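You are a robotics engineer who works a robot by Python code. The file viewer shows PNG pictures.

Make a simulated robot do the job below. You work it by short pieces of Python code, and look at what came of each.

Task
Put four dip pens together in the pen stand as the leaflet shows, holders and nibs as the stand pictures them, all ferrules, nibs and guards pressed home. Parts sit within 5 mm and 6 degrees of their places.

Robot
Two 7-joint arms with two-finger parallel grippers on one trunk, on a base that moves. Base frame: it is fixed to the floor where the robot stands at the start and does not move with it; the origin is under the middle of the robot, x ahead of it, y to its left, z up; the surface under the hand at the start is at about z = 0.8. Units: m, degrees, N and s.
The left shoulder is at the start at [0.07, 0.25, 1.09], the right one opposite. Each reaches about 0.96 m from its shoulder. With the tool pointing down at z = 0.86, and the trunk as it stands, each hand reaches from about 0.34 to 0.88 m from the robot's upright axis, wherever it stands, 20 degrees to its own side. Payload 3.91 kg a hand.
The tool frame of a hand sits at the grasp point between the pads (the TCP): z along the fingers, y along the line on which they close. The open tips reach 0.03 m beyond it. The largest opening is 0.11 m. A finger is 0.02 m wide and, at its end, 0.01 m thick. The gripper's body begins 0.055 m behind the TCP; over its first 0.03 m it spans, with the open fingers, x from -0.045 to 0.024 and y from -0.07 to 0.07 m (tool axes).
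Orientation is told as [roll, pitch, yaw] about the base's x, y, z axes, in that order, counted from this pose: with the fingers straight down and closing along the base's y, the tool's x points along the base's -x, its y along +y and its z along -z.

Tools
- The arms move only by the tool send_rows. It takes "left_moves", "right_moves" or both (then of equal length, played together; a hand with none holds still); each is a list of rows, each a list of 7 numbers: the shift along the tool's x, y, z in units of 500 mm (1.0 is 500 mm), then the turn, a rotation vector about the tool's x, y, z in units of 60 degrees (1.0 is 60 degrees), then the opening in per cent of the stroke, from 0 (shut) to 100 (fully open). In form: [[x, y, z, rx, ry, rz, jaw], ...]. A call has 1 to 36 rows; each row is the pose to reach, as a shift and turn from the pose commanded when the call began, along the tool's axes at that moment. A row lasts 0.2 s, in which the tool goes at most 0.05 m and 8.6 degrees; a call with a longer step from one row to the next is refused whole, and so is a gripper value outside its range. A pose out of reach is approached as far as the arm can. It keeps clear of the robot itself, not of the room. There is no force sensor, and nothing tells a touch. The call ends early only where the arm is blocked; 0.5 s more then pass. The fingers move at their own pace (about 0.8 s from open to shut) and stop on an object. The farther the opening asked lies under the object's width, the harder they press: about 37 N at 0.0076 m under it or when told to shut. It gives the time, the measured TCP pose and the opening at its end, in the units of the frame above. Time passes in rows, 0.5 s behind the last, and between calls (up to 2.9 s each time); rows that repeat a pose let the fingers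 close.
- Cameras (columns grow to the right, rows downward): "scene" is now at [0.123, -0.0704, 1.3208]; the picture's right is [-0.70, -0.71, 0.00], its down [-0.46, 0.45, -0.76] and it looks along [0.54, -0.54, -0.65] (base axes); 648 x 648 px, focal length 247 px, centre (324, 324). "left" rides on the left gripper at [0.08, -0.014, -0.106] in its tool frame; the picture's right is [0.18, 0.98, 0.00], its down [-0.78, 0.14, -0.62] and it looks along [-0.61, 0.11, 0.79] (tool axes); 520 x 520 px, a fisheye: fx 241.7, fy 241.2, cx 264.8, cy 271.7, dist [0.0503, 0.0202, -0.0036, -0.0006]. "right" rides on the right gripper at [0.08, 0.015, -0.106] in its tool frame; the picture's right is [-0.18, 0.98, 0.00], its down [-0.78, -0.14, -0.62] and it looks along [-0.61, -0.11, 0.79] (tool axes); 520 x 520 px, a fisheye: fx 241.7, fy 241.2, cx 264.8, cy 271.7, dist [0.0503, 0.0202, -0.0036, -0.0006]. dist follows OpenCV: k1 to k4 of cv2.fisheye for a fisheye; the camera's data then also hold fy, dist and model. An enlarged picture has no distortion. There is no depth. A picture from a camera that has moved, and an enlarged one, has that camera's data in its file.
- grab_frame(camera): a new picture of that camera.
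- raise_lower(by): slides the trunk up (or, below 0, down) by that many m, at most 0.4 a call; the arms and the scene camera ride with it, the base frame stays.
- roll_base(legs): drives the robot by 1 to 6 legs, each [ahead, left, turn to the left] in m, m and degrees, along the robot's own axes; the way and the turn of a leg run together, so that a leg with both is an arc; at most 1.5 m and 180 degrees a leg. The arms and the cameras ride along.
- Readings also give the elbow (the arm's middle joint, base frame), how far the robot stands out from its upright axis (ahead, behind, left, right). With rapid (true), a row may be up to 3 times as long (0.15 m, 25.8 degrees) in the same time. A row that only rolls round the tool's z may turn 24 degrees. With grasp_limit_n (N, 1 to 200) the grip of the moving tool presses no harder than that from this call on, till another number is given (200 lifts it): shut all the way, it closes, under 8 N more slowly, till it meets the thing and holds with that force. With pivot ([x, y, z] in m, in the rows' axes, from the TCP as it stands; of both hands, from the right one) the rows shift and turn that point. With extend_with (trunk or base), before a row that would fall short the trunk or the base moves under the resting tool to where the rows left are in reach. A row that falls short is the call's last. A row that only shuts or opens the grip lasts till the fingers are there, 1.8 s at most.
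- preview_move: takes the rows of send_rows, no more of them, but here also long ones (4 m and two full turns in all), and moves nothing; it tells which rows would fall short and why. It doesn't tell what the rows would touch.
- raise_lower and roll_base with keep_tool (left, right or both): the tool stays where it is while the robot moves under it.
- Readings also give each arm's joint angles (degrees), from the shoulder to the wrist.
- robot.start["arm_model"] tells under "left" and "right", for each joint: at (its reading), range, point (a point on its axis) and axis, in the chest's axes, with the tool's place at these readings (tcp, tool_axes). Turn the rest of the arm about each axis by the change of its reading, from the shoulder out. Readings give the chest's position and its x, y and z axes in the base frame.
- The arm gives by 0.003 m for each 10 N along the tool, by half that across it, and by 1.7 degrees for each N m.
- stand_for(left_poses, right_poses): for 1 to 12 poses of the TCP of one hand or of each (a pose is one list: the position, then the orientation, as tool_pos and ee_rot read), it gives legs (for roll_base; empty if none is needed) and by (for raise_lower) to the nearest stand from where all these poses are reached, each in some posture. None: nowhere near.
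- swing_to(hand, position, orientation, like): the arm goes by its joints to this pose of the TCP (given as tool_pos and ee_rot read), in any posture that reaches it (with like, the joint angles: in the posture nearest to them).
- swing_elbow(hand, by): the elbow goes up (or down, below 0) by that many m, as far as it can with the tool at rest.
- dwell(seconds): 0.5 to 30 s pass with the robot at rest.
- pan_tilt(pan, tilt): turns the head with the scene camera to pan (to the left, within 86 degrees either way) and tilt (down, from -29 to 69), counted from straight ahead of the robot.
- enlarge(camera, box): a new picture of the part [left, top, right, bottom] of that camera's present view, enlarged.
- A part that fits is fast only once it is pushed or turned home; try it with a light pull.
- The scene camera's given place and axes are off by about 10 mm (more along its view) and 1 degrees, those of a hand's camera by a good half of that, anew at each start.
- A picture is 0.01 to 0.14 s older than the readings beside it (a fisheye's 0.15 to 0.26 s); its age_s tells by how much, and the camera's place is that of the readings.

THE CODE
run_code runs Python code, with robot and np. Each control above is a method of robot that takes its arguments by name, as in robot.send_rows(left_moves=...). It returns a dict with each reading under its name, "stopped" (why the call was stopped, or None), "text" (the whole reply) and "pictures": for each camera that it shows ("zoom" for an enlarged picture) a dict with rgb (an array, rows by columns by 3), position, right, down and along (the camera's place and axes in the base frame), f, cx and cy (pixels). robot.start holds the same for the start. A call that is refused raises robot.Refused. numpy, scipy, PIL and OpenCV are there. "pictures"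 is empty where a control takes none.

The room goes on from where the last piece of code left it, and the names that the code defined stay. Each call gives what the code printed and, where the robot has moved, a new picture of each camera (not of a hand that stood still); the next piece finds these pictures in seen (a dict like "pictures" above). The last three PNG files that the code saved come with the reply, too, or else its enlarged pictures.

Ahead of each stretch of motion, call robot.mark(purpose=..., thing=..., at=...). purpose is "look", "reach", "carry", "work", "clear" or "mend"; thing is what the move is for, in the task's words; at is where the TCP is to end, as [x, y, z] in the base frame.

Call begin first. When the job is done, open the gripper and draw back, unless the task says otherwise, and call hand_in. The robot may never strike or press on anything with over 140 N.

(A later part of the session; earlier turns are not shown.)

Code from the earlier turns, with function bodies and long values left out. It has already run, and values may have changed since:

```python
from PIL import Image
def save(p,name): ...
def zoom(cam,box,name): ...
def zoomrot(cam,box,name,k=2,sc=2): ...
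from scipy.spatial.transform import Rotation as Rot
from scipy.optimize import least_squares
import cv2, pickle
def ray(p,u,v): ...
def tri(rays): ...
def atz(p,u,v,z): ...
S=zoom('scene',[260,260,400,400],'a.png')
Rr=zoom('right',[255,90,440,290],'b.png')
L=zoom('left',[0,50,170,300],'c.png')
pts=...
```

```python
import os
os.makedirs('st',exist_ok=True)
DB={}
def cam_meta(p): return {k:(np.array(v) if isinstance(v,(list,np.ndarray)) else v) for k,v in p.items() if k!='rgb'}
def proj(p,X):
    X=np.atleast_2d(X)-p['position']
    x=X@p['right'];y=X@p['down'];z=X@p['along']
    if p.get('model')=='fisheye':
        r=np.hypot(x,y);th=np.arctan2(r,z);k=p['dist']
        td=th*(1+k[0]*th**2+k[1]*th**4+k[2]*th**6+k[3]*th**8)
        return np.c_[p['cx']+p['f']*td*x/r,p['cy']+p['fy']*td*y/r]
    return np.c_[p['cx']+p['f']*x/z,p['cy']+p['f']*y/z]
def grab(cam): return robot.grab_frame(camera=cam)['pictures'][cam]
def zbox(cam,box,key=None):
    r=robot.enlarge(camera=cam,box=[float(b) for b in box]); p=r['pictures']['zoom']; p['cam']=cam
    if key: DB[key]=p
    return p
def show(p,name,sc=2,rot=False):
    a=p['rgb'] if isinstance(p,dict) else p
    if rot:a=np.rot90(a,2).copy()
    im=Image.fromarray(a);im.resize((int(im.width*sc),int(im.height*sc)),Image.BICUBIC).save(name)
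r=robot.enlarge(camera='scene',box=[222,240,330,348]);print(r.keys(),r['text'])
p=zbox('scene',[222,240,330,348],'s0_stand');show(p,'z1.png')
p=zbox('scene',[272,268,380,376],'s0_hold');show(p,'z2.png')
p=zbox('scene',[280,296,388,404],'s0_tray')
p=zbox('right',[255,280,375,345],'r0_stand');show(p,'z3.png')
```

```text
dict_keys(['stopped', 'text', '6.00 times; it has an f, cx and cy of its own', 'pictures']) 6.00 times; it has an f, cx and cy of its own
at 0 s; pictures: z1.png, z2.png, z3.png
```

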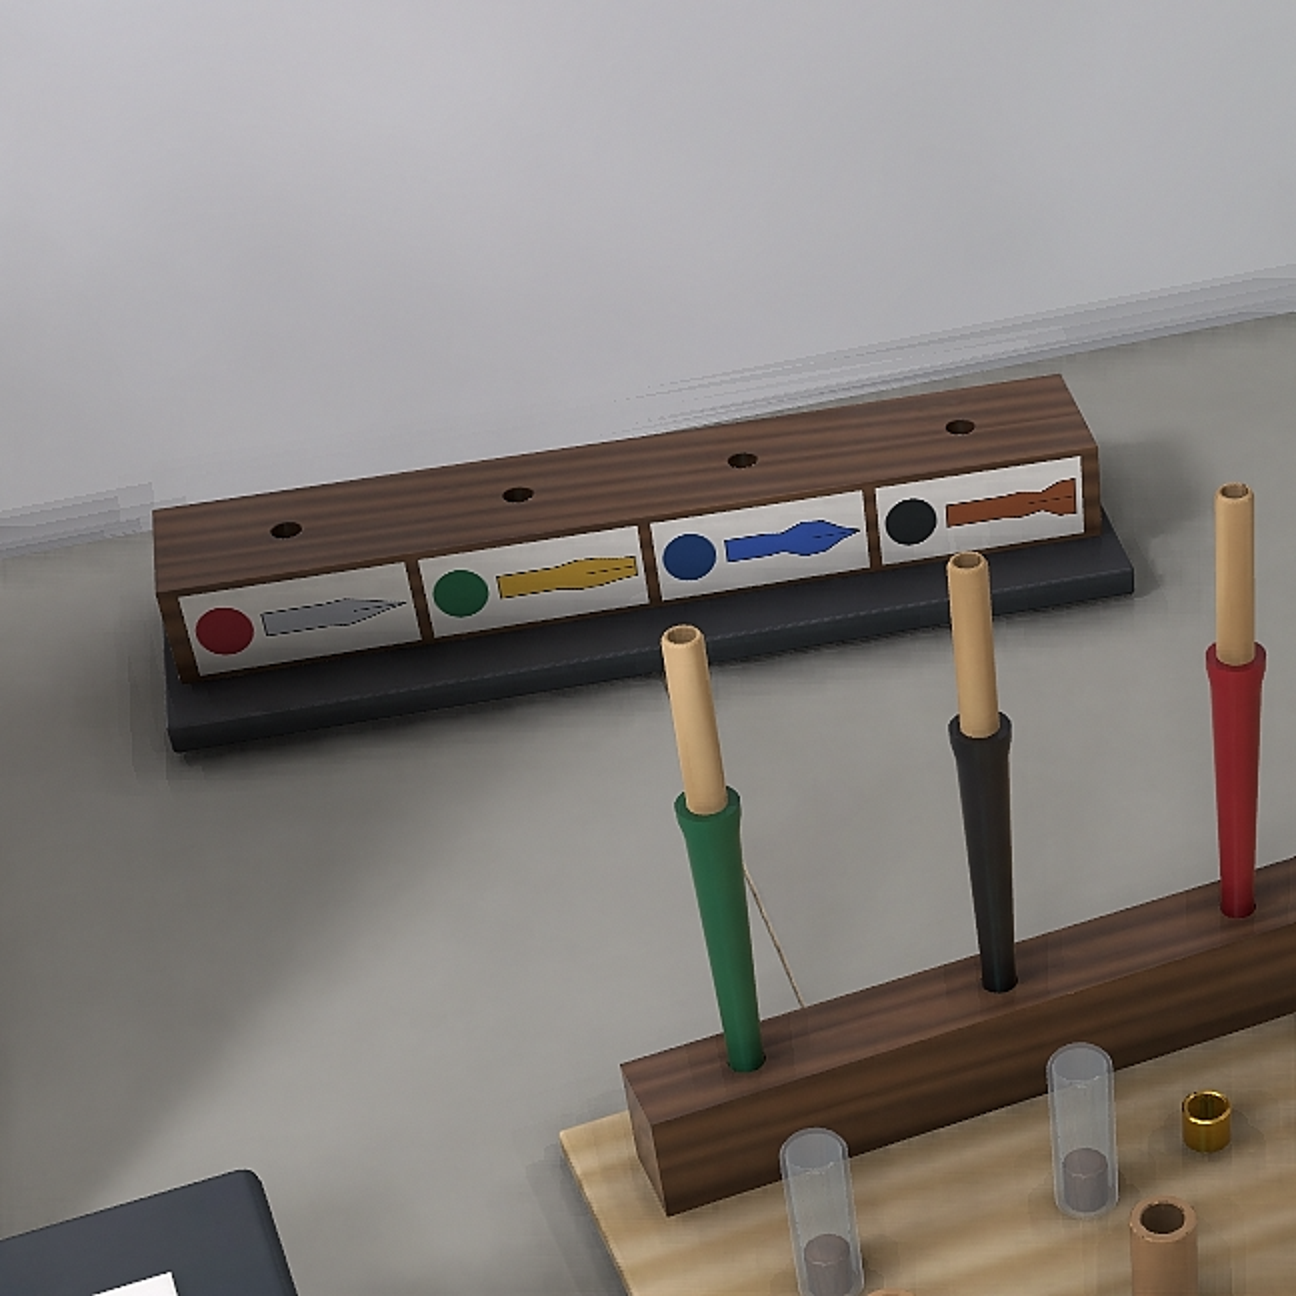

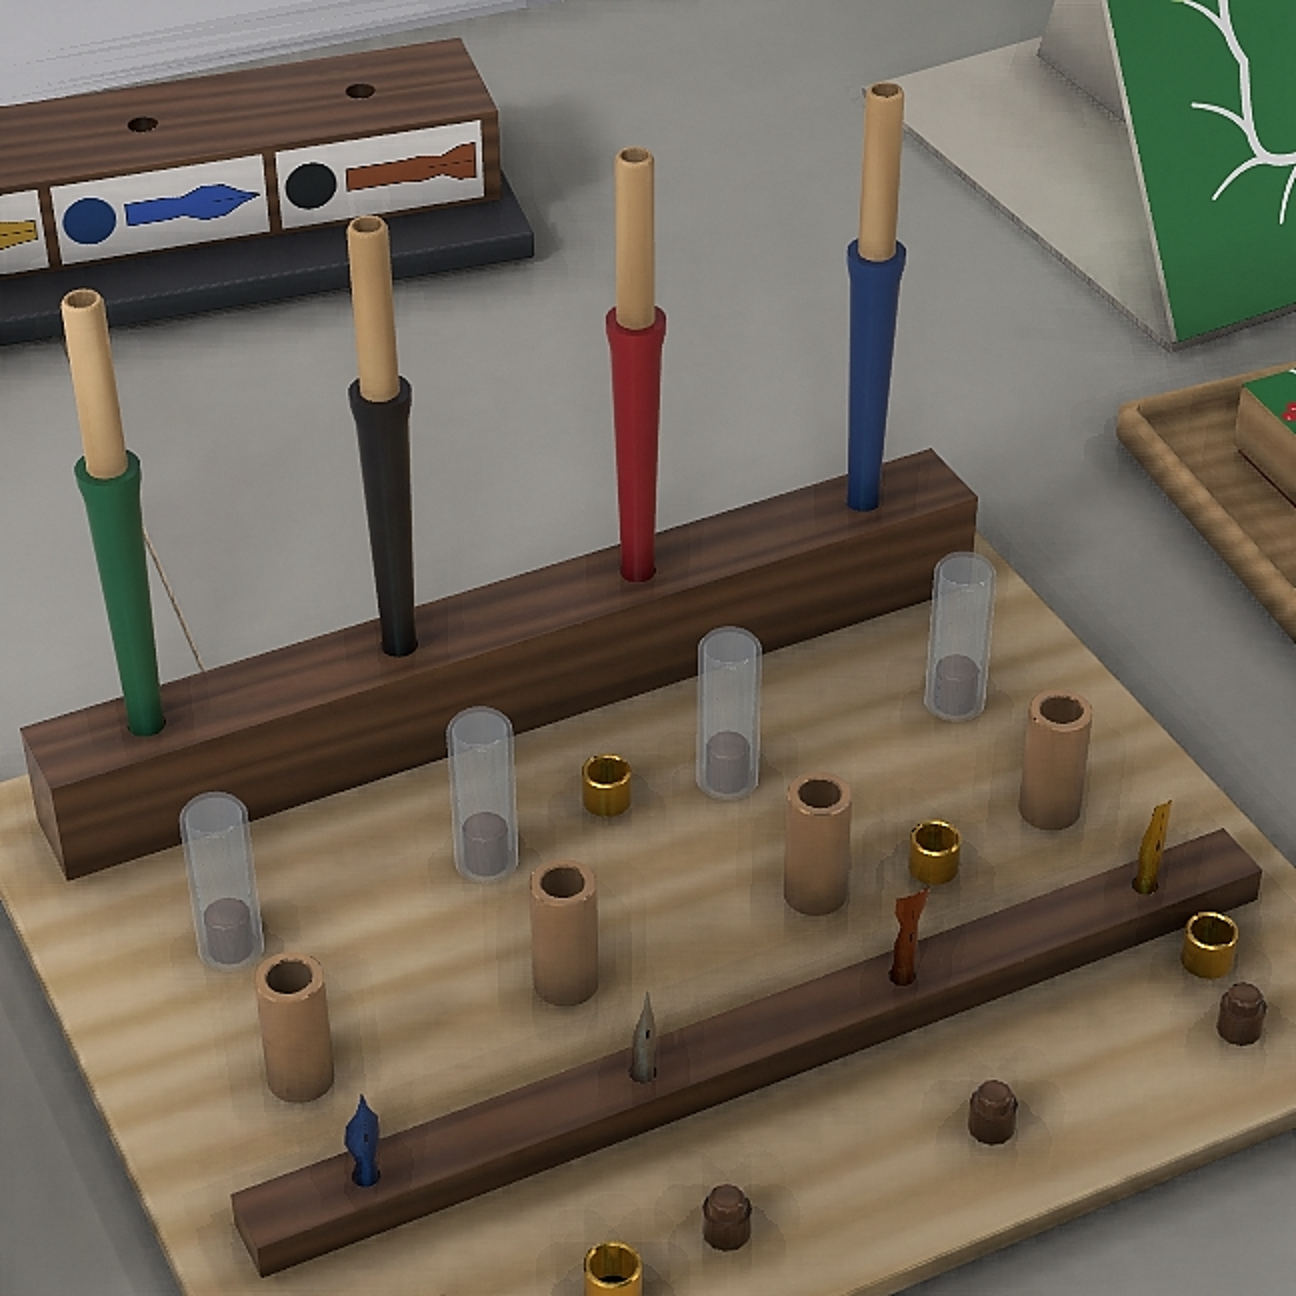

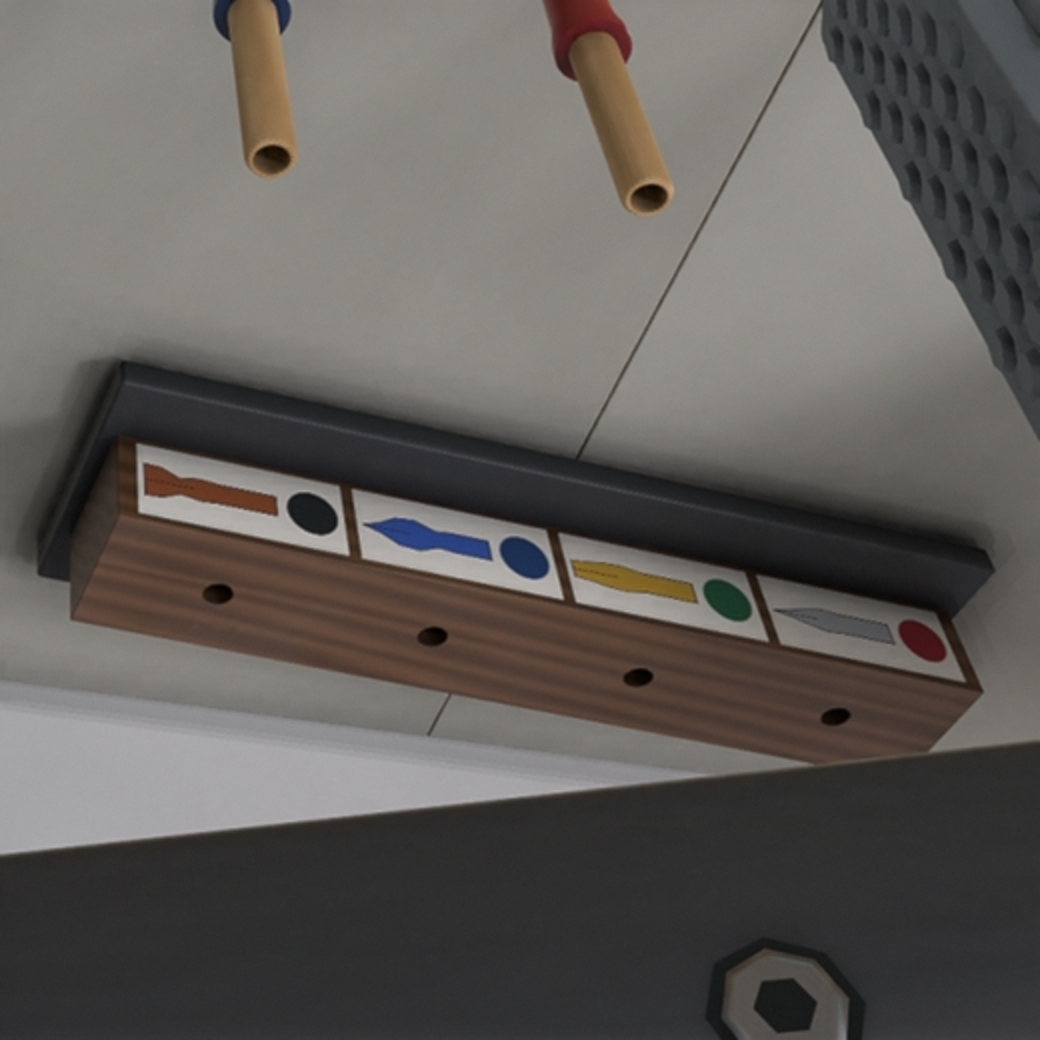

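```python
lib=r'''
from scipy.ndimage import map_coordinates, gaussian_filter
from PIL import ImageDraw
VIEWS={}   # name -> dict(cam, meta, tiles)
def newview(name,cam):
    p=grab(cam); v=dict(cam=cam,meta=cam_meta(p),rgb=p['rgb'],tiles=[],name=name); VIEWS[name]=v; return v
def addtile(v,u,w,size=None):
    N=648 if v['cam']=='scene' else 520
    s=size or (108 if v['cam']=='scene' else 80)
    l=min(max(u-s/2,0),N-s);t=min(max(w-s/2,0),N-s)
    p=zbox(v['cam'],[round(l),round(t),round(l)+s,round(t)+s]); v['tiles'].append(p); return p
MOUNT={'scene':np.zeros(6),'left':np.zeros(6),'right':np.zeros(6)}
VOFF={}
def nomR(m):
    R=np.c_[m['right'],m['down'],m['along']];U,_,Vt=np.linalg.svd(R);return U@Vt
def pose(v,mount=None,voff=None):
    m=v['meta'];R=nomR(m);o=np.array(m['position'])
    a=MOUNT[v['cam']] if mount is None else mount
    b=VOFF.get(v['name'],np.zeros(6)) if voff is None else voff
    o2=o+R@a[:3]+b[:3]; R2=Rot.from_rotvec(b[3:]).as_matrix()@R@Rot.from_rotvec(a[3:]).as_matrix()
    return o2,R2
def nproj(v,X,ps=None):
    o,R=ps or pose(v);c=(np.atleast_2d(X)-o)@R;return c[:,:2]/c[:,2:3]
def n2t(t,n): return n*t['f']+np.array([t['cx'],t['cy']])
def t2n(t,uv): return (np.array(uv,float)-np.array([t['cx'],t['cy']]))/t['f']
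def fullpx(v,X):
    o,R=pose(v);m=dict(v['meta']);m.update(position=o,right=R[:,0],down=R[:,1],along=R[:,2]);return proj(m,X)
def vray(v,n):
    o,R=pose(v);d=R@np.r_[n,1.];return o,d/np.linalg.norm(d)
def vatz(v,n,z):
    o,d=vray(v,n);return o+d*(z-o[2])/d[2]
def besttile(v,X,margin=30):
    n=nproj(v,X);best=None
    for t in v['tiles']:
        uv=n2t(t,n);N=t['rgb'].shape[0];m=min(uv.min(),(N-uv).min())
        if m>margin:
            sc=t['f']+min(m,100)*0.5
            if best is None or sc>best[0]:best=(sc,t)
    return best and best[1]
def cover(v,Xs,margin=45):
    N=648 if v['cam']=='scene' else 520
    s=108 if v['cam']=='scene' else 80
    Xs=[X for X in Xs if (lambda q:4<q[0]<N-4 and 4<q[1]<N-4)(fullpx(v,X)[0]) and (v['cam']=='scene' or np.hypot(*(fullpx(v,X)[0]-[265,272]))<290)]
    for X in Xs:
        if besttile(v,X,margin) is not None: continue
        q=fullpx(v,X)[0]
        rest=np.array([fullpx(v,Y)[0] for Y in Xs if besttile(v,Y,margin) is None])
        h=s*0.32;best=None
        for dx in np.linspace(-h,h,5):
            for dy in np.linspace(-h,h,5):
                c=q+[dx,dy];k=(np.abs(rest-c).max(1)<=h+.01).sum()-0.001*np.hypot(dx,dy)
                if best is None or k>best[0]:best=(k,c)
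        addtile(v,*best[1])
def circ(C,r,n=48,axis=(0,0,1)):
    a=np.array(axis,float);a/=np.linalg.norm(a);e1=np.cross(a,[0,1,0.01]);e1/=np.linalg.norm(e1);e2=np.cross(a,e1)
    t=np.linspace(0,2*np.pi,n,endpoint=False);return np.array(C)+r*(np.outer(np.cos(t),e1)+np.outer(np.sin(t),e2))
def samp(img,uv):
    sh=uv.shape[:-1];uv=uv.reshape(-1,2)
    if img.ndim==2: return map_coordinates(img,[uv[:,1]-.5,uv[:,0]-.5],order=1,mode='nearest').reshape(sh)
    return np.stack([map_coordinates(img[...,c],[uv[:,1]-.5,uv[:,0]-.5],order=1,mode='nearest').reshape(sh) for c in range(3)],-1)
def fimg(t):
    if 'F' not in t: t['F']=gaussian_filter(t['rgb'].astype(np.float32),(0.7,0.7,0))
    return t['F']
def edge_score(t,P,Nn,pol):
    F=fimg(t);g=samp(F,P+Nn*0.8)-samp(F,P-Nn*0.8)
    return np.linalg.norm(g,axis=-1)/1.73 if pol==0 else pol*g.mean(-1)
def fit_circle(v,C,r,pol=1,search=8,axis=(0,0,1),tile=None,mask=None,free_scale=True):
    # pol=+1: brighter outside. returns normalised image place of the centre
    t=tile or besttile(v,circ(C,r,8),4)
    if t is None:return None
    P=n2t(t,nproj(v,circ(C,r,48,axis)));c=n2t(t,nproj(v,C))[0]
    T=np.roll(P,-1,0)-np.roll(P,1,0);Nn=np.c_[T[:,1],-T[:,0]];Nn/=np.linalg.norm(Nn,axis=1)[:,None]
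    Nn*=np.sign(((P-c)*Nn).sum(1))[:,None]
    if mask is not None: k=mask(Nn);P=P[k];Nn=Nn[k]
    g=np.arange(-search,search+.1,1.);G=np.stack(np.meshgrid(g,g),-1).reshape(-1,2)
    sc=edge_score(t,P[None]+G[:,None],Nn[None],pol);sc=(np.sign(sc)*np.sqrt(np.abs(sc))).mean(1);sh=G[sc.argmax()];s=0
    for it in range(3):
        Q=P+sh+s*(P-c);d=np.arange(-2.5,2.51,.1)
        E=edge_score(t,Q[:,None]+d[None,:,None]*Nn[:,None],Nn[:,None],pol)
        E2=np.clip(E-0.6*E.max(1,keepdims=True),0,None)+1e-9;e=(E2*d).sum(1)/E2.sum(1);w=np.sqrt(np.clip(E.max(1),0,15)/15)
        A=np.c_[Nn,((P-c)*Nn).sum(1)*(1 if free_scale else 0)]
        x=least_squares(lambda x:np.r_[(A@x-e)*w,x[2]*0.01],np.zeros(3),loss='soft_l1',f_scale=.3).x
        sh=sh+x[:2];s+=x[2]
    res=np.sqrt(np.average((A@x-e)**2,weights=w**2+1e-9))
    return dict(n=t2n(t,c+sh),r=r*(1+s),res=res,score=float(sc.max()**2),tile=t,px=c+sh,P=P+sh+s*(P-c),shift=sh)
def patch(t,px,half=30,sc=5,curves=(),label='',rot=False):
    l,u=int(round(px[0]-half)),int(round(px[1]-half))
    im=Image.fromarray(t['rgb']).crop((l,u,l+2*half,u+2*half)).resize((int(2*half*sc),)*2,Image.BICUBIC);d=ImageDraw.Draw(im)
    for ci,P in enumerate(curves):
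        for q in (np.atleast_2d(P)-[l,u])*sc:d.ellipse([q[0]-.8,q[1]-.8,q[0]+.8,q[1]+.8],fill=[(0,255,255),(255,0,255),(0,255,0),(255,255,0)][ci%4])
    if rot: im=im.rotate(180);d=ImageDraw.Draw(im)
    d.text((3,3),label,fill=(255,255,0));return im
def sheet(ims,name,cols=6):
    if not ims:return
    w=max(i.width for i in ims);h=max(i.height for i in ims);cols=min(cols,len(ims));rows=(len(ims)+cols-1)//cols
    S=Image.new('RGB',(w*cols,h*rows))
    for k,i in enumerate(ims):S.paste(i,(k%cols*w,k//cols*h))
    S.save(name)
'''
exec(lib)
for nm,cam in (('s0','scene'),('r0','right'),('l0','left')): newview(nm,cam)
s0,r0,l0=VIEWS['s0'],VIEWS['r0'],VIEWS['l0']
S1,S2,R1=DB['s0_stand'],DB['s0_hold'],DB['r0_stand']
OBS={}
def ob(view,name,t,uv,sig=1.0): OBS[(view,name)]=(t2n(t,uv),sig/t['f'])
for k,a,b in zip(['st1','st2','st3','st4'],[(286,530),(518,495),(742,461),(960,427)],[(835,716),(638,677),(432,636),(217,594)]):
    ob('s0',k,S1,np.array(a)/2);ob('r0',k,R1,np.array(b)/2)
for k,a in dict(hgreen=(82,299),hblack=(367,224),hred=(634,156),hblue=(884,90),g1=(290,975),g2=(563,881),g3=(820,793),g4=(1061,710),f2=(606,769),f3=(935,837),f4=(1212,929)).items(): ob('s0',k,S2,np.array(a)/2)
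ob('s0','f1',S,(291,524))
for k,(a,b) in pts.items():
    if k[0]!='c':ob('r0',k,Rr,b)
ob('r0','hblue',R1,(135.5,79));ob('r0','hred',R1,(324.5,98))
for k,a in dict(hgreen=(235,430),hblack=(165,405),hred=(82,374),g1=(300,337),g2=(244,309),g3=(179,276),g4=(105,239),f1=(279,244),f2=(231,333),f3=(167,258),f4=(101,169)).items(): ob('l0',k,L,a)
LM={}
def init_lm():
    for k in {k for _,k in OBS}:
        if k in LM: continue
        rs=[vray(VIEWS[v],OBS[(v,kk)][0]) for v,kk in OBS if kk==k]
        if len(rs)>1:LM[k]=tri(rs)[0]
init_lm()
for k in sorted(LM):print(k,LM[k])
for v in (s0,r0,l0):
    cover(v,list(LM.values()));print(len(v['tiles']))
sheet([Image.fromarray(t['rgb']).resize((320,320)) for v in (s0,r0,l0) for t in v['tiles']],'z1.png',4)
```

```text
f1 [ 0.4044 -0.338   0.829 ]
f2 [ 0.5117 -0.4394  0.8313]
f3 [ 0.4408 -0.4787  0.8305]
f4 [ 0.3774 -0.5014  0.8298]
g1 [ 0.4952 -0.329   0.8522]
g2 [ 0.4752 -0.3906  0.8523]
g3 [ 0.4544 -0.4521  0.8531]
g4 [ 0.4348 -0.514   0.8531]
hblack [ 0.565  -0.4229  0.966 ]
hblue [ 0.5181 -0.541   0.9827]
hgreen [ 0.5818 -0.3572  0.9689]
hred [ 0.5432 -0.4811  0.9706]
st1 [ 0.8492 -0.4015  0.8687]
st2 [ 0.8164 -0.4597  0.8708]
st3 [ 0.7836 -0.5174  0.8729]
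st4 [ 0.7501 -0.5742  0.8761]
3
8
3
at 0 s; pictures: z1.png
```

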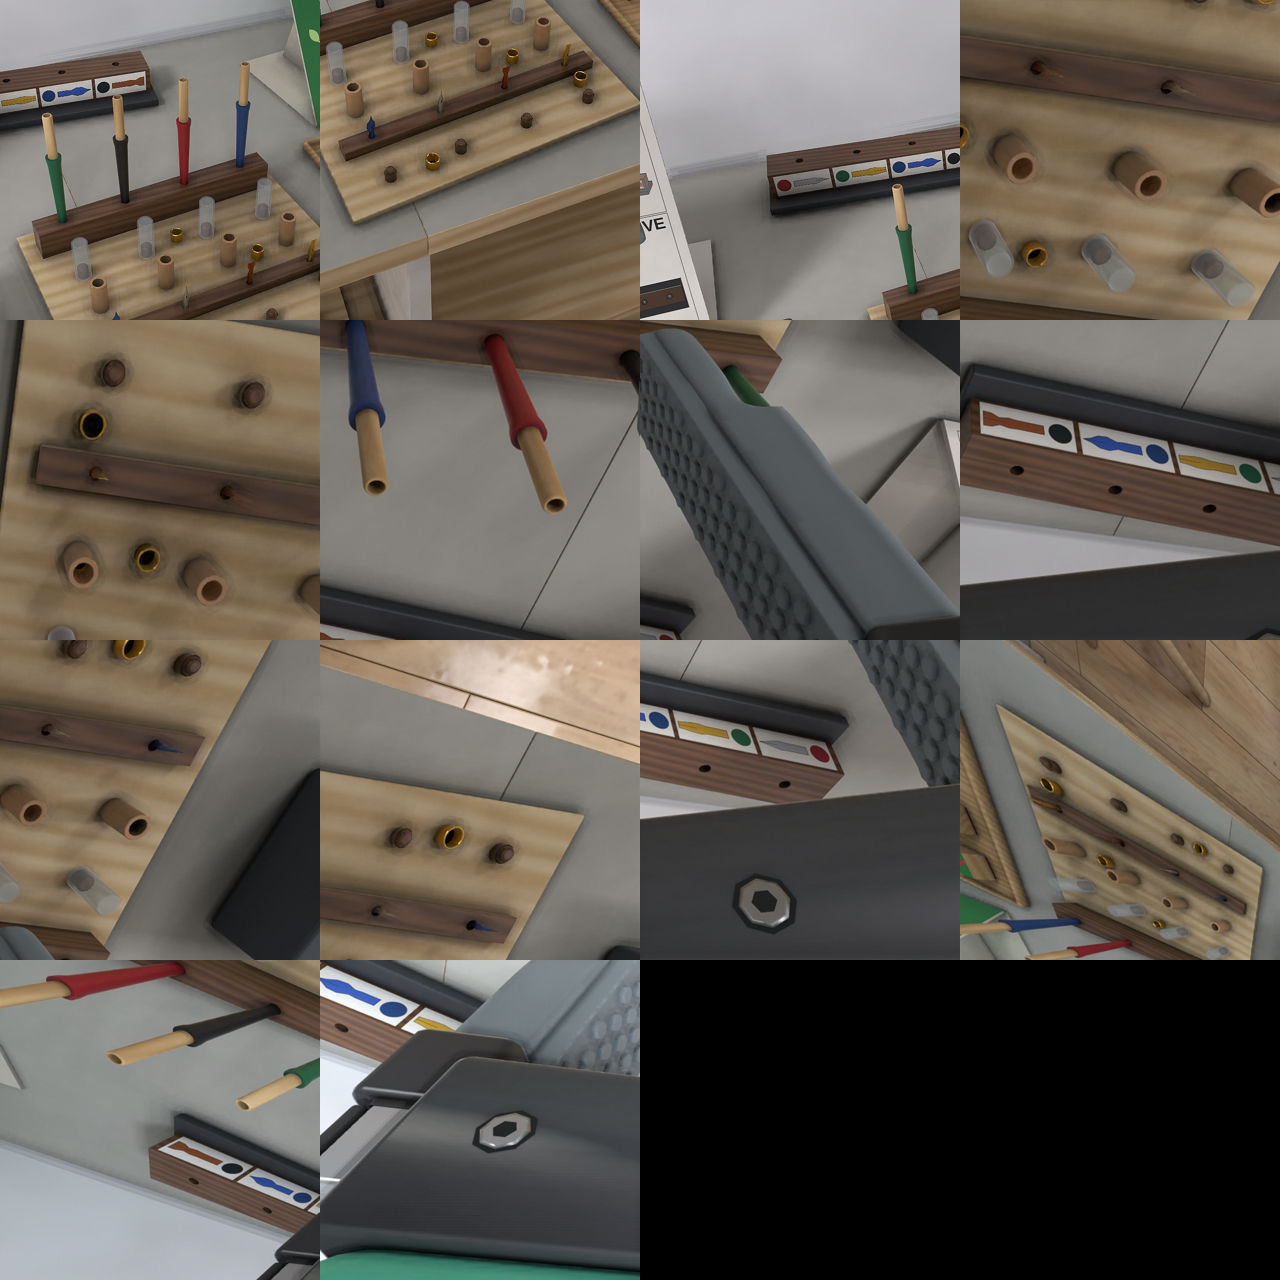

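```python
lib2=r'''
GROUPS={'st':['st1','st2','st3','st4'],'h':['hgreen','hblack','hred','hblue'],'g':['g1','g2','g3','g4'],'f':['f1','f2','f3','f4']}
VSIG={}
EXTRA=[]
def ba(verbose=True):
    ks=[k for k in sorted(LM) if any(kk==k for _,kk in OBS)];vs=sorted({v for v,_ in OBS});cams=['scene','left','right']
    obs=[(v,k,*OBS[(v,k)]) for v,k in OBS if k in LM]
    byv={v:[o for o in obs if o[0]==v] for v in vs};ki={k:i for i,k in enumerate(ks)}
    arr={v:(np.array([ki[o[1]] for o in byv[v]]),np.array([o[2] for o in byv[v]]),np.array([o[3] for o in byv[v]])) for v in vs}
    x0=np.r_[np.concatenate([MOUNT[c] for c in cams]),np.concatenate([VOFF.get(v,np.zeros(6)) for v in vs]),np.concatenate([LM[k] for k in ks])]
    def un(x):return {c:x[6*i:6*i+6] for i,c in enumerate(cams)},{v:x[18+6*i:24+6*i] for i,v in enumerate(vs)},x[18+6*len(vs):].reshape(-1,3)
    def f(x):
        M,V,X=un(x);out=[]
        for v in vs:
            I,n,s=arr[v];vv=VIEWS[v]
            e=((nproj(vv,X[I],pose(vv,M[vv['cam']],V[v]))-n)/s[:,None]);q=np.sqrt((e**2).sum(1,keepdims=True))+1e-9
            out.append((e*np.sqrt(8*(np.sqrt(1+q**2/4)-1)+1e-18)/q).ravel())
        for c in cams: out.append(M[c]/(np.r_[[.008,.008,.012],[.015]*3] if c=='scene' else np.r_[[.005,.005,.007],[.009]*3]))
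        for v in vs:
            a,b=VSIG.get(v,(.0004,.0012));out.append(V[v]/np.r_[[a]*3,[b]*3])
        for g in GROUPS.values():
            z=np.array([X[ki[k],2] for k in g if k in ki])
            if len(z)>1:out.append((z-z.mean())/.0001)
        for e in EXTRA: out.append(np.atleast_1d(e({k:X[ki[k]] for k in ks},M,V)))
        return np.concatenate(out)
    r=least_squares(f,x0,x_scale=1e-3,method='lm');M,V,X=un(r.x)
    MOUNT.update(M);VOFF.update(V);LM.update({k:X[ki[k]] for k in ks})
    sd=np.sqrt(np.diag(np.linalg.inv(r.jac.T@r.jac)));Ms,Vs,Xs=un(sd)
    if verbose:
        print('cost',round(r.cost,1),'nobs',len(obs))
        for c in cams:print(c,np.r_[M[c][:3]*1e3,np.degrees(M[c][3:])].round(2),'+-',np.r_[Ms[c][:3]*1e3,np.degrees(Ms[c][3:])].round(2))
        for v in vs:
            I,n,s=arr[v];e=np.linalg.norm(nproj(VIEWS[v],X[I])-n,axis=1)/s
            print(v,len(I),np.r_[V[v][:3]*1e3,np.degrees(V[v][3:])].round(2),'rms',np.sqrt((e**2).mean()).round(2),[(byv[v][i][1],round(e[i],1)) for i in np.where(e>3)[0]])
        if verbose>1:
            for k in ks:print(k,LM[k],(Xs[ki[k]]*1e3).round(1))
RAD={'st':.0044,'h':.003,'g':.0048,'f':.005}
def rad(k): return RAD.get(k) or RAD[k.rstrip('0123456789') if k[0]!='h' else 'h']
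def measure(vn,keys,search=8,minscore=5,sig=.4,name=None,store=True):
    v=VIEWS[vn];ims=[];out={}
    for k in keys:
        m=fit_circle(v,LM[k],rad(k),1,search)
        if m is None:continue
        ok=m['score']>minscore and abs(m['r']/rad(k)-1)<.15 and m['res']<.9
        if ok:
            out[k]=m
            if store:OBS[(vn,k)]=(m['n'],sig/m['tile']['f'])
        h=max(20,int(np.ptp(m['P'],axis=0).max()*.9))
        ims.append(patch(m['tile'],m['px'],h,80/h,[m['P']],'%s %s %s r%.2f\ns%.0f e%.2f'%(vn,k,'' if ok else 'BAD',m['r']*1e3,m['score'],m['res'])))
    if name:sheet(ims,name,8)
    return out,ims
'''
exec(lib2)
ba(2)
ims=[]
for vn in ('s0','r0','l0'):
    ims+=measure(vn,[k for k in sorted(LM) if (vn,k) in OBS or (vn=='l0' and k in('st3','st4'))],store=False)[1]
sheet(ims,'z1.png',8)
```

```text
cost 6.7 nobs 41
scene [ 1.33  2.52  9.18 -0.49 -0.89 -0.24] +- [4.68 4.77 6.06 0.34 0.38 0.27]
left [-0.29  5.39 -0.46 -0.16  0.11 -0.13] +- [4.34 3.85 4.89 0.32 0.34 0.33]
right [-0.41 -4.32 -2.32  0.11 -0.05  0.16] +- [4.8  3.64 4.82 0.3  0.35 0.3 ]
l0 11 [ 0.03  0.    0.02  0.   -0.    0.  ] rms 0.61 []
r0 14 [-0.03  0.   -0.01  0.    0.   -0.  ] rms 0.45 []
s0 16 [ 0.   -0.   -0.01  0.    0.    0.01] rms 0.37 []
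f1 [ 0.4059 -0.335   0.8254] [4.5 3.7 7.8]
f2 [ 0.5151 -0.4364  0.8254] [5.4 4.4 7.8]
f3 [ 0.4436 -0.476   0.8254] [4.8 4.7 7.8]
f4 [ 0.3796 -0.4989  0.8254] [4.5 4.9 7.8]
g1 [ 0.4972 -0.3258  0.8478] [5.1 3.7 7.5]
g2 [ 0.4774 -0.3875  0.8478] [4.9 4.  7.5]
g3 [ 0.4572 -0.4494  0.8478] [4.8 4.4 7.5]
g4 [ 0.4377 -0.5117  0.8478] [4.8 5.  7.5]
hblack [ 0.5682 -0.4164  0.965 ] [5.6 4.2 6.1]
hblue [ 0.5286 -0.5404  0.965 ] [5.3 5.2 6.1]
hgreen [ 0.5875 -0.3543  0.965 ] [5.8 3.9 6.1]
hred [ 0.5481 -0.4784  0.965 ] [5.4 4.7 6.1]
st1 [ 0.868  -0.3955  0.8499] [10.9  5.1  8.6]
st2 [ 0.8369 -0.4559  0.8499] [10.4  5.4  8.6]
st3 [ 0.806  -0.5164  0.8499] [9.9 5.9 8.6]
st4 [ 0.7752 -0.5772  0.8499] [9.5 6.6 8.6]
at 0 s; pictures: z1.png
```

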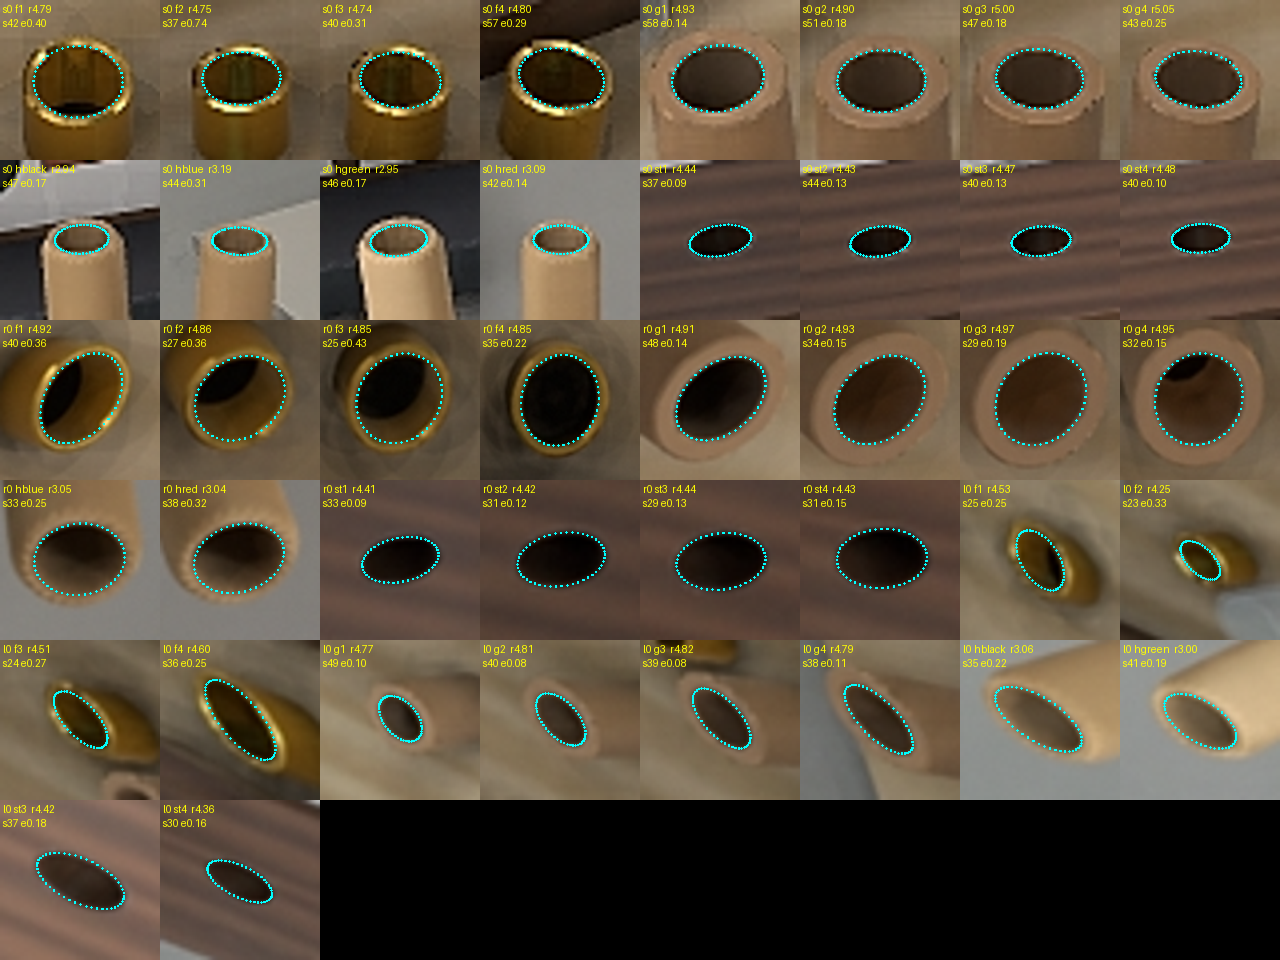

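```python
RAD.update(st=.00445,h=.00305,g=.00495,f=.00485)
for vn in ('s0','r0','l0'):
    measure(vn,[k for k in sorted(LM) if (vn,k) in OBS or (vn=='l0' and k in('st3','st4'))])
ba(2)
def fulln(v,uv):
    m=v['meta']
    if m.get('model')=='fisheye':
        K=np.array([[m['f'],0,m['cx']],[0,m['fy'],m['cy']],[0,0,1.]])
        return cv2.fisheye.undistortPoints(np.array([[uv]],float),K,np.array(m['dist'],float))[0,0]
    return (np.array(uv,float)-[m['cx'],m['cy']])/m['f']
nn=np.array([.952,-.306,0]);ll=np.array([.306,.952,0])
for uv in [(0,505),(150,456),(300,406),(400,371),(500,337)]:
    X=vatz(s0,fulln(s0,uv),0.805);print('edge',X,X@nn,X@ll)
show(s0['rgb'],'z1.png',2);show(r0['rgb'],'z2.png',2);show(l0['rgb'],'z3.png',2)
```

```text
cost 4.8 nobs 43
scene [ 3.11  0.38 11.21 -0.53 -1.02 -0.17] +- [3.84 3.91 5.76 0.13 0.26 0.22]
left [ 0.58  5.52  0.86  0.03 -0.14 -0.18] +- [4.25 3.55 4.66 0.14 0.22 0.26]
right [-0.37 -4.66 -2.93  0.04  0.03  0.14] +- [4.77 3.47 4.63 0.15 0.22 0.26]
l0 13 [ 0.03  0.01  0.02 -0.   -0.    0.  ] rms 0.49 []
r0 14 [-0.03  0.   -0.01  0.    0.   -0.  ] rms 0.16 []
s0 16 [ 0.   -0.01 -0.01  0.    0.    0.01] rms 0.24 []
f1 [ 0.4055 -0.3352  0.8278] [4.  3.4 7.2]
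f2 [ 0.5145 -0.4361  0.8278] [4.8 4.1 7.2]
f3 [ 0.4435 -0.4759  0.8278] [4.4 4.3 7.2]
f4 [ 0.3794 -0.4983  0.8278] [4.1 4.5 7.2]
g1 [ 0.4964 -0.3261  0.8504] [4.6 3.5 6.9]
g2 [ 0.4767 -0.3877  0.8503] [4.5 3.7 6.9]
g3 [ 0.457  -0.4494  0.8504] [4.4 4.1 6.9]
g4 [ 0.4373 -0.511   0.8504] [4.4 4.6 6.9]
hblack [ 0.5669 -0.4165  0.9669] [5.2 4.  5.6]
hblue [ 0.5275 -0.5398  0.9669] [5.  5.  5.6]
hgreen [ 0.5865 -0.3547  0.9669] [5.3 3.7 5.6]
hred [ 0.5472 -0.4781  0.9669] [5.1 4.4 5.6]
st1 [ 0.8653 -0.3952  0.853 ] [8.8 4.7 7. ]
st2 [ 0.8343 -0.4554  0.853 ] [8.4 4.9 7. ]
st3 [ 0.8034 -0.5155  0.853 ] [8.  5.3 7. ]
st4 [ 0.7725 -0.5757  0.853 ] [7.7 5.9 7. ]
edge [0.6002 0.2462 0.805 ] 0.4960778868176442 0.41800795269013546
edge [0.508  0.0348 0.805 ] 0.47293647093699565 0.18856466239830794
edge [ 0.3881 -0.2459  0.805 ] 0.4447238764417891 -0.1153197659860578
edge [ 0.2867 -0.4951  0.805 ] 0.4244090832507319 -0.3835886583480475
edge [ 0.1534 -0.8142  0.805 ] 0.3951840612564519 -0.7281609541208482
at 0 s; pictures: z1.png, z2.png, z3.png
```

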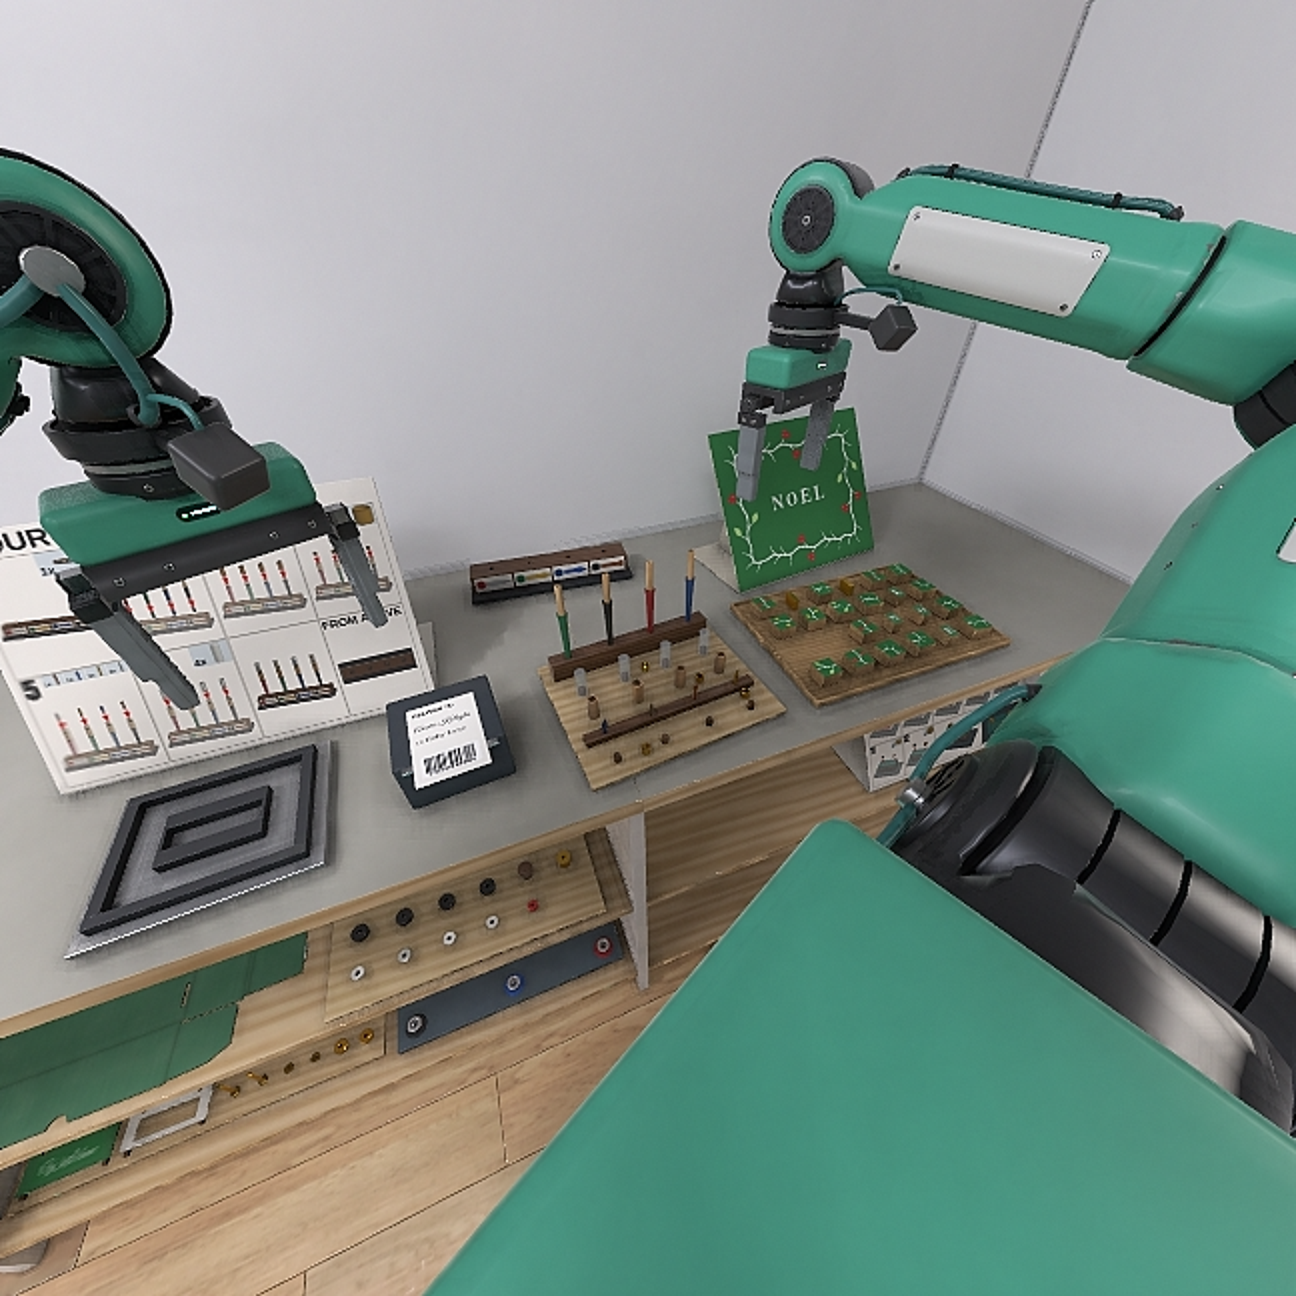

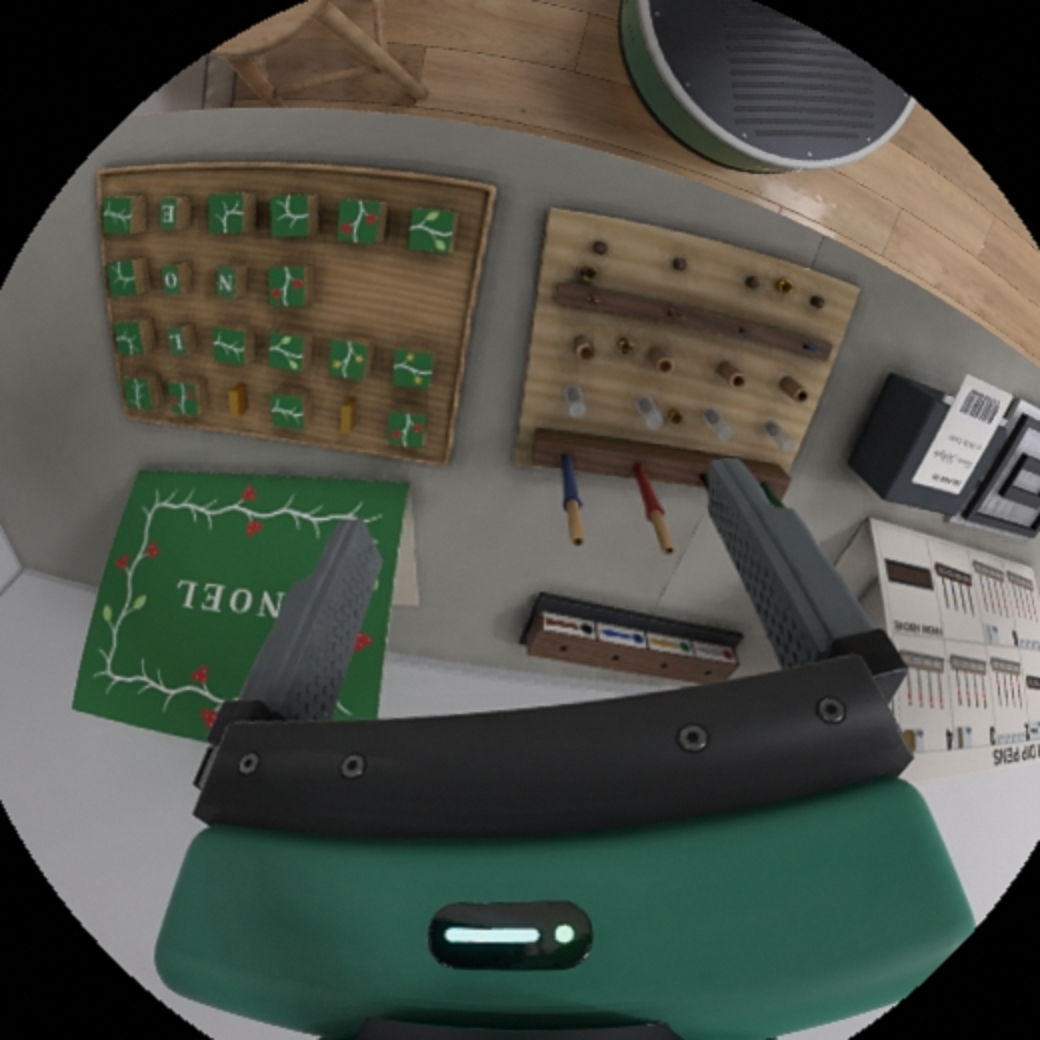

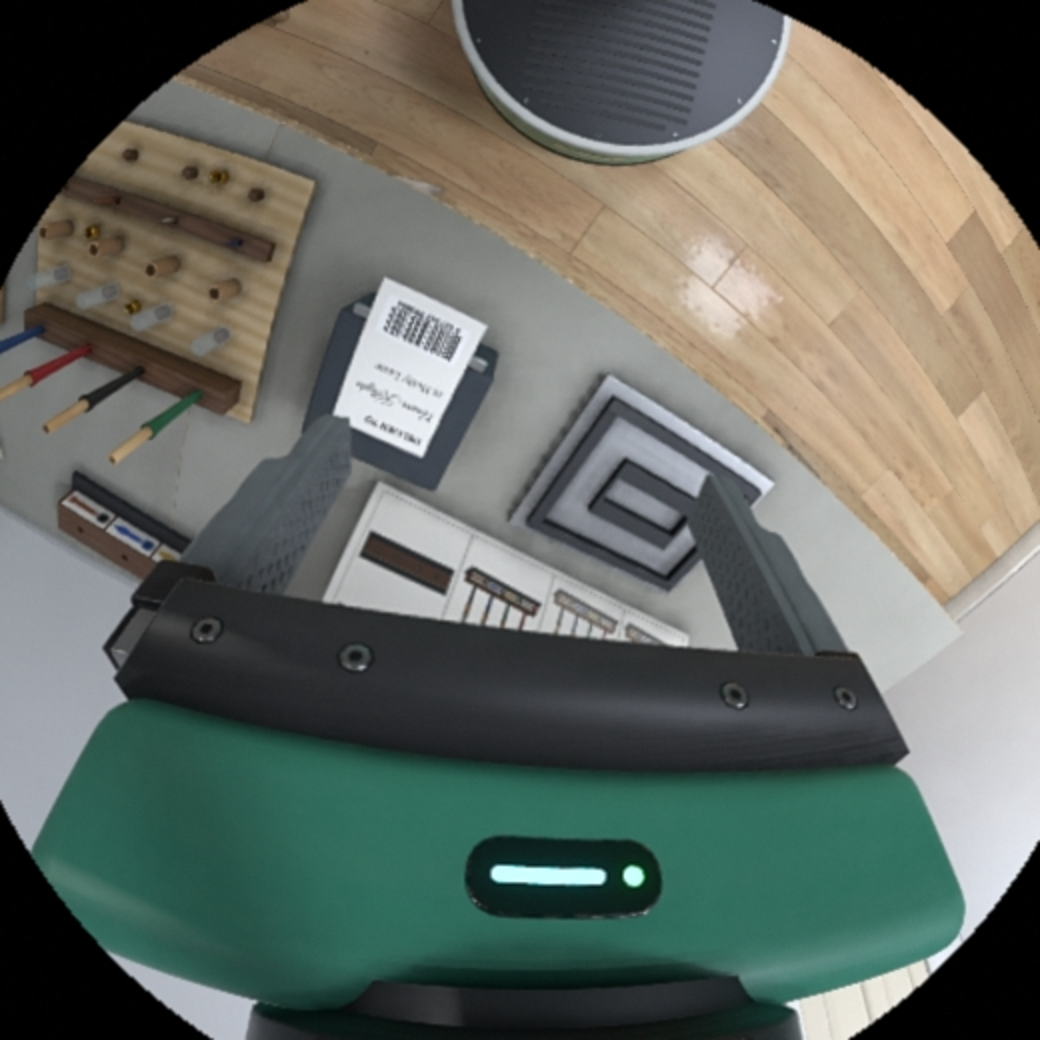

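```python
nn=np.array([.921,-.388,0]);ll=np.array([.388,.921,0])
for uv in [(410,582),(700,523),(920,485)]:
    X=vatz(s0,fulln(s0,np.array(uv)/2),0.812);print('wall',X,X@nn,X@ll)
for nm,a,b in [('noelTL',(708,434),(378,760)),('noelTR',(852,408),(74,708)),('noelBL',(740,592),(410,483)),('leafBR',(436,700),(870,518)),('box',(488,676),(851,463))]:
    X,e=tri([vray(s0,fulln(s0,np.array(a)/2)),vray(r0,fulln(r0,np.array(b)/2))]);print(nm,X,np.array(e),X@nn,X@ll)
# leaflet top corner: on the same side edge as the bottom corner
o,d=vray(s0,fulln(s0,(186,239)))
for z in (1.0,1.03,1.06,1.09):X=o+d*(z-o[2])/d[2];print('leaf top?',X,X@nn,X@ll)
for k in ('st1','st4','f1','f4'):print(k,LM[k]@nn,LM[k]@ll)
P=[[*LM['st1'][:2],1.08,0,0,-27],[*LM['st4'][:2],1.08,0,0,-27],[*LM['st1'][:2],.97,0,0,-27],[*LM['f1'][:2],.85,0,0,-18],[*LM['f4'][:2],.85,0,0,-18],[*LM['hblue'][:2],1.0,0,0,-18]]
print(robot.stand_for(right_poses=[[float(x) for x in p] for p in P])['text'])
```

```text
wall [ 0.9952 -0.2899  0.812 ] 1.0290120336773416 0.11916897272841447
wall [ 0.7769 -0.8498  0.812 ] 1.0452788894368796 -0.48121636792949346
wall [ 0.53   -1.3934  0.812 ] 1.0287425138068123 -1.077712366755159
noelTL [ 0.6601 -0.7197  1.0501] [0.0046 0.0046] 0.887238164704908 -0.4067186362440306
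noelTR [ 0.5903 -1.0525  1.0433] [0.0008 0.0008] 0.9520661687322904 -0.7403107539777396
noelBL [ 0.5426 -0.6937  0.8177] [0.0005 0.0005] 0.7688903335352344 -0.42833621964974855
leafBR [ 0.6762 -0.1885  0.8128] [0.0001 0.0001] 0.6959403897111657 0.08875628707585487
box [ 0.5919 -0.2498  0.8557] [0.0213 0.0213] 0.6420416724727508 -0.0004069862621955585
leaf top? [ 1.0171 -0.2977  1.    ] 1.0522929521323678 0.12044045984713987
leaf top? [ 0.9319 -0.2767  1.03  ] 0.9656158407219139 0.1066956044539773
leaf top? [ 0.8466 -0.2557  1.06  ] 0.8789387293114598 0.09295074906081469
leaf top? [ 0.7613 -0.2347  1.09  ] 0.7922616179010058 0.07920589366765214
st1 0.9502325405131705 -0.028231947568173578
st4 0.9348712340172096 -0.23051041090532484
f1 0.5035432439436612 -0.15133017692933098
f4 0.5427867868645645 -0.3117068611246077
legs: [[0.15, 0.0, 0.0], [0.0, 0.0, 15.0]]
by: 0.2
at 0 s; pictures: scene
```

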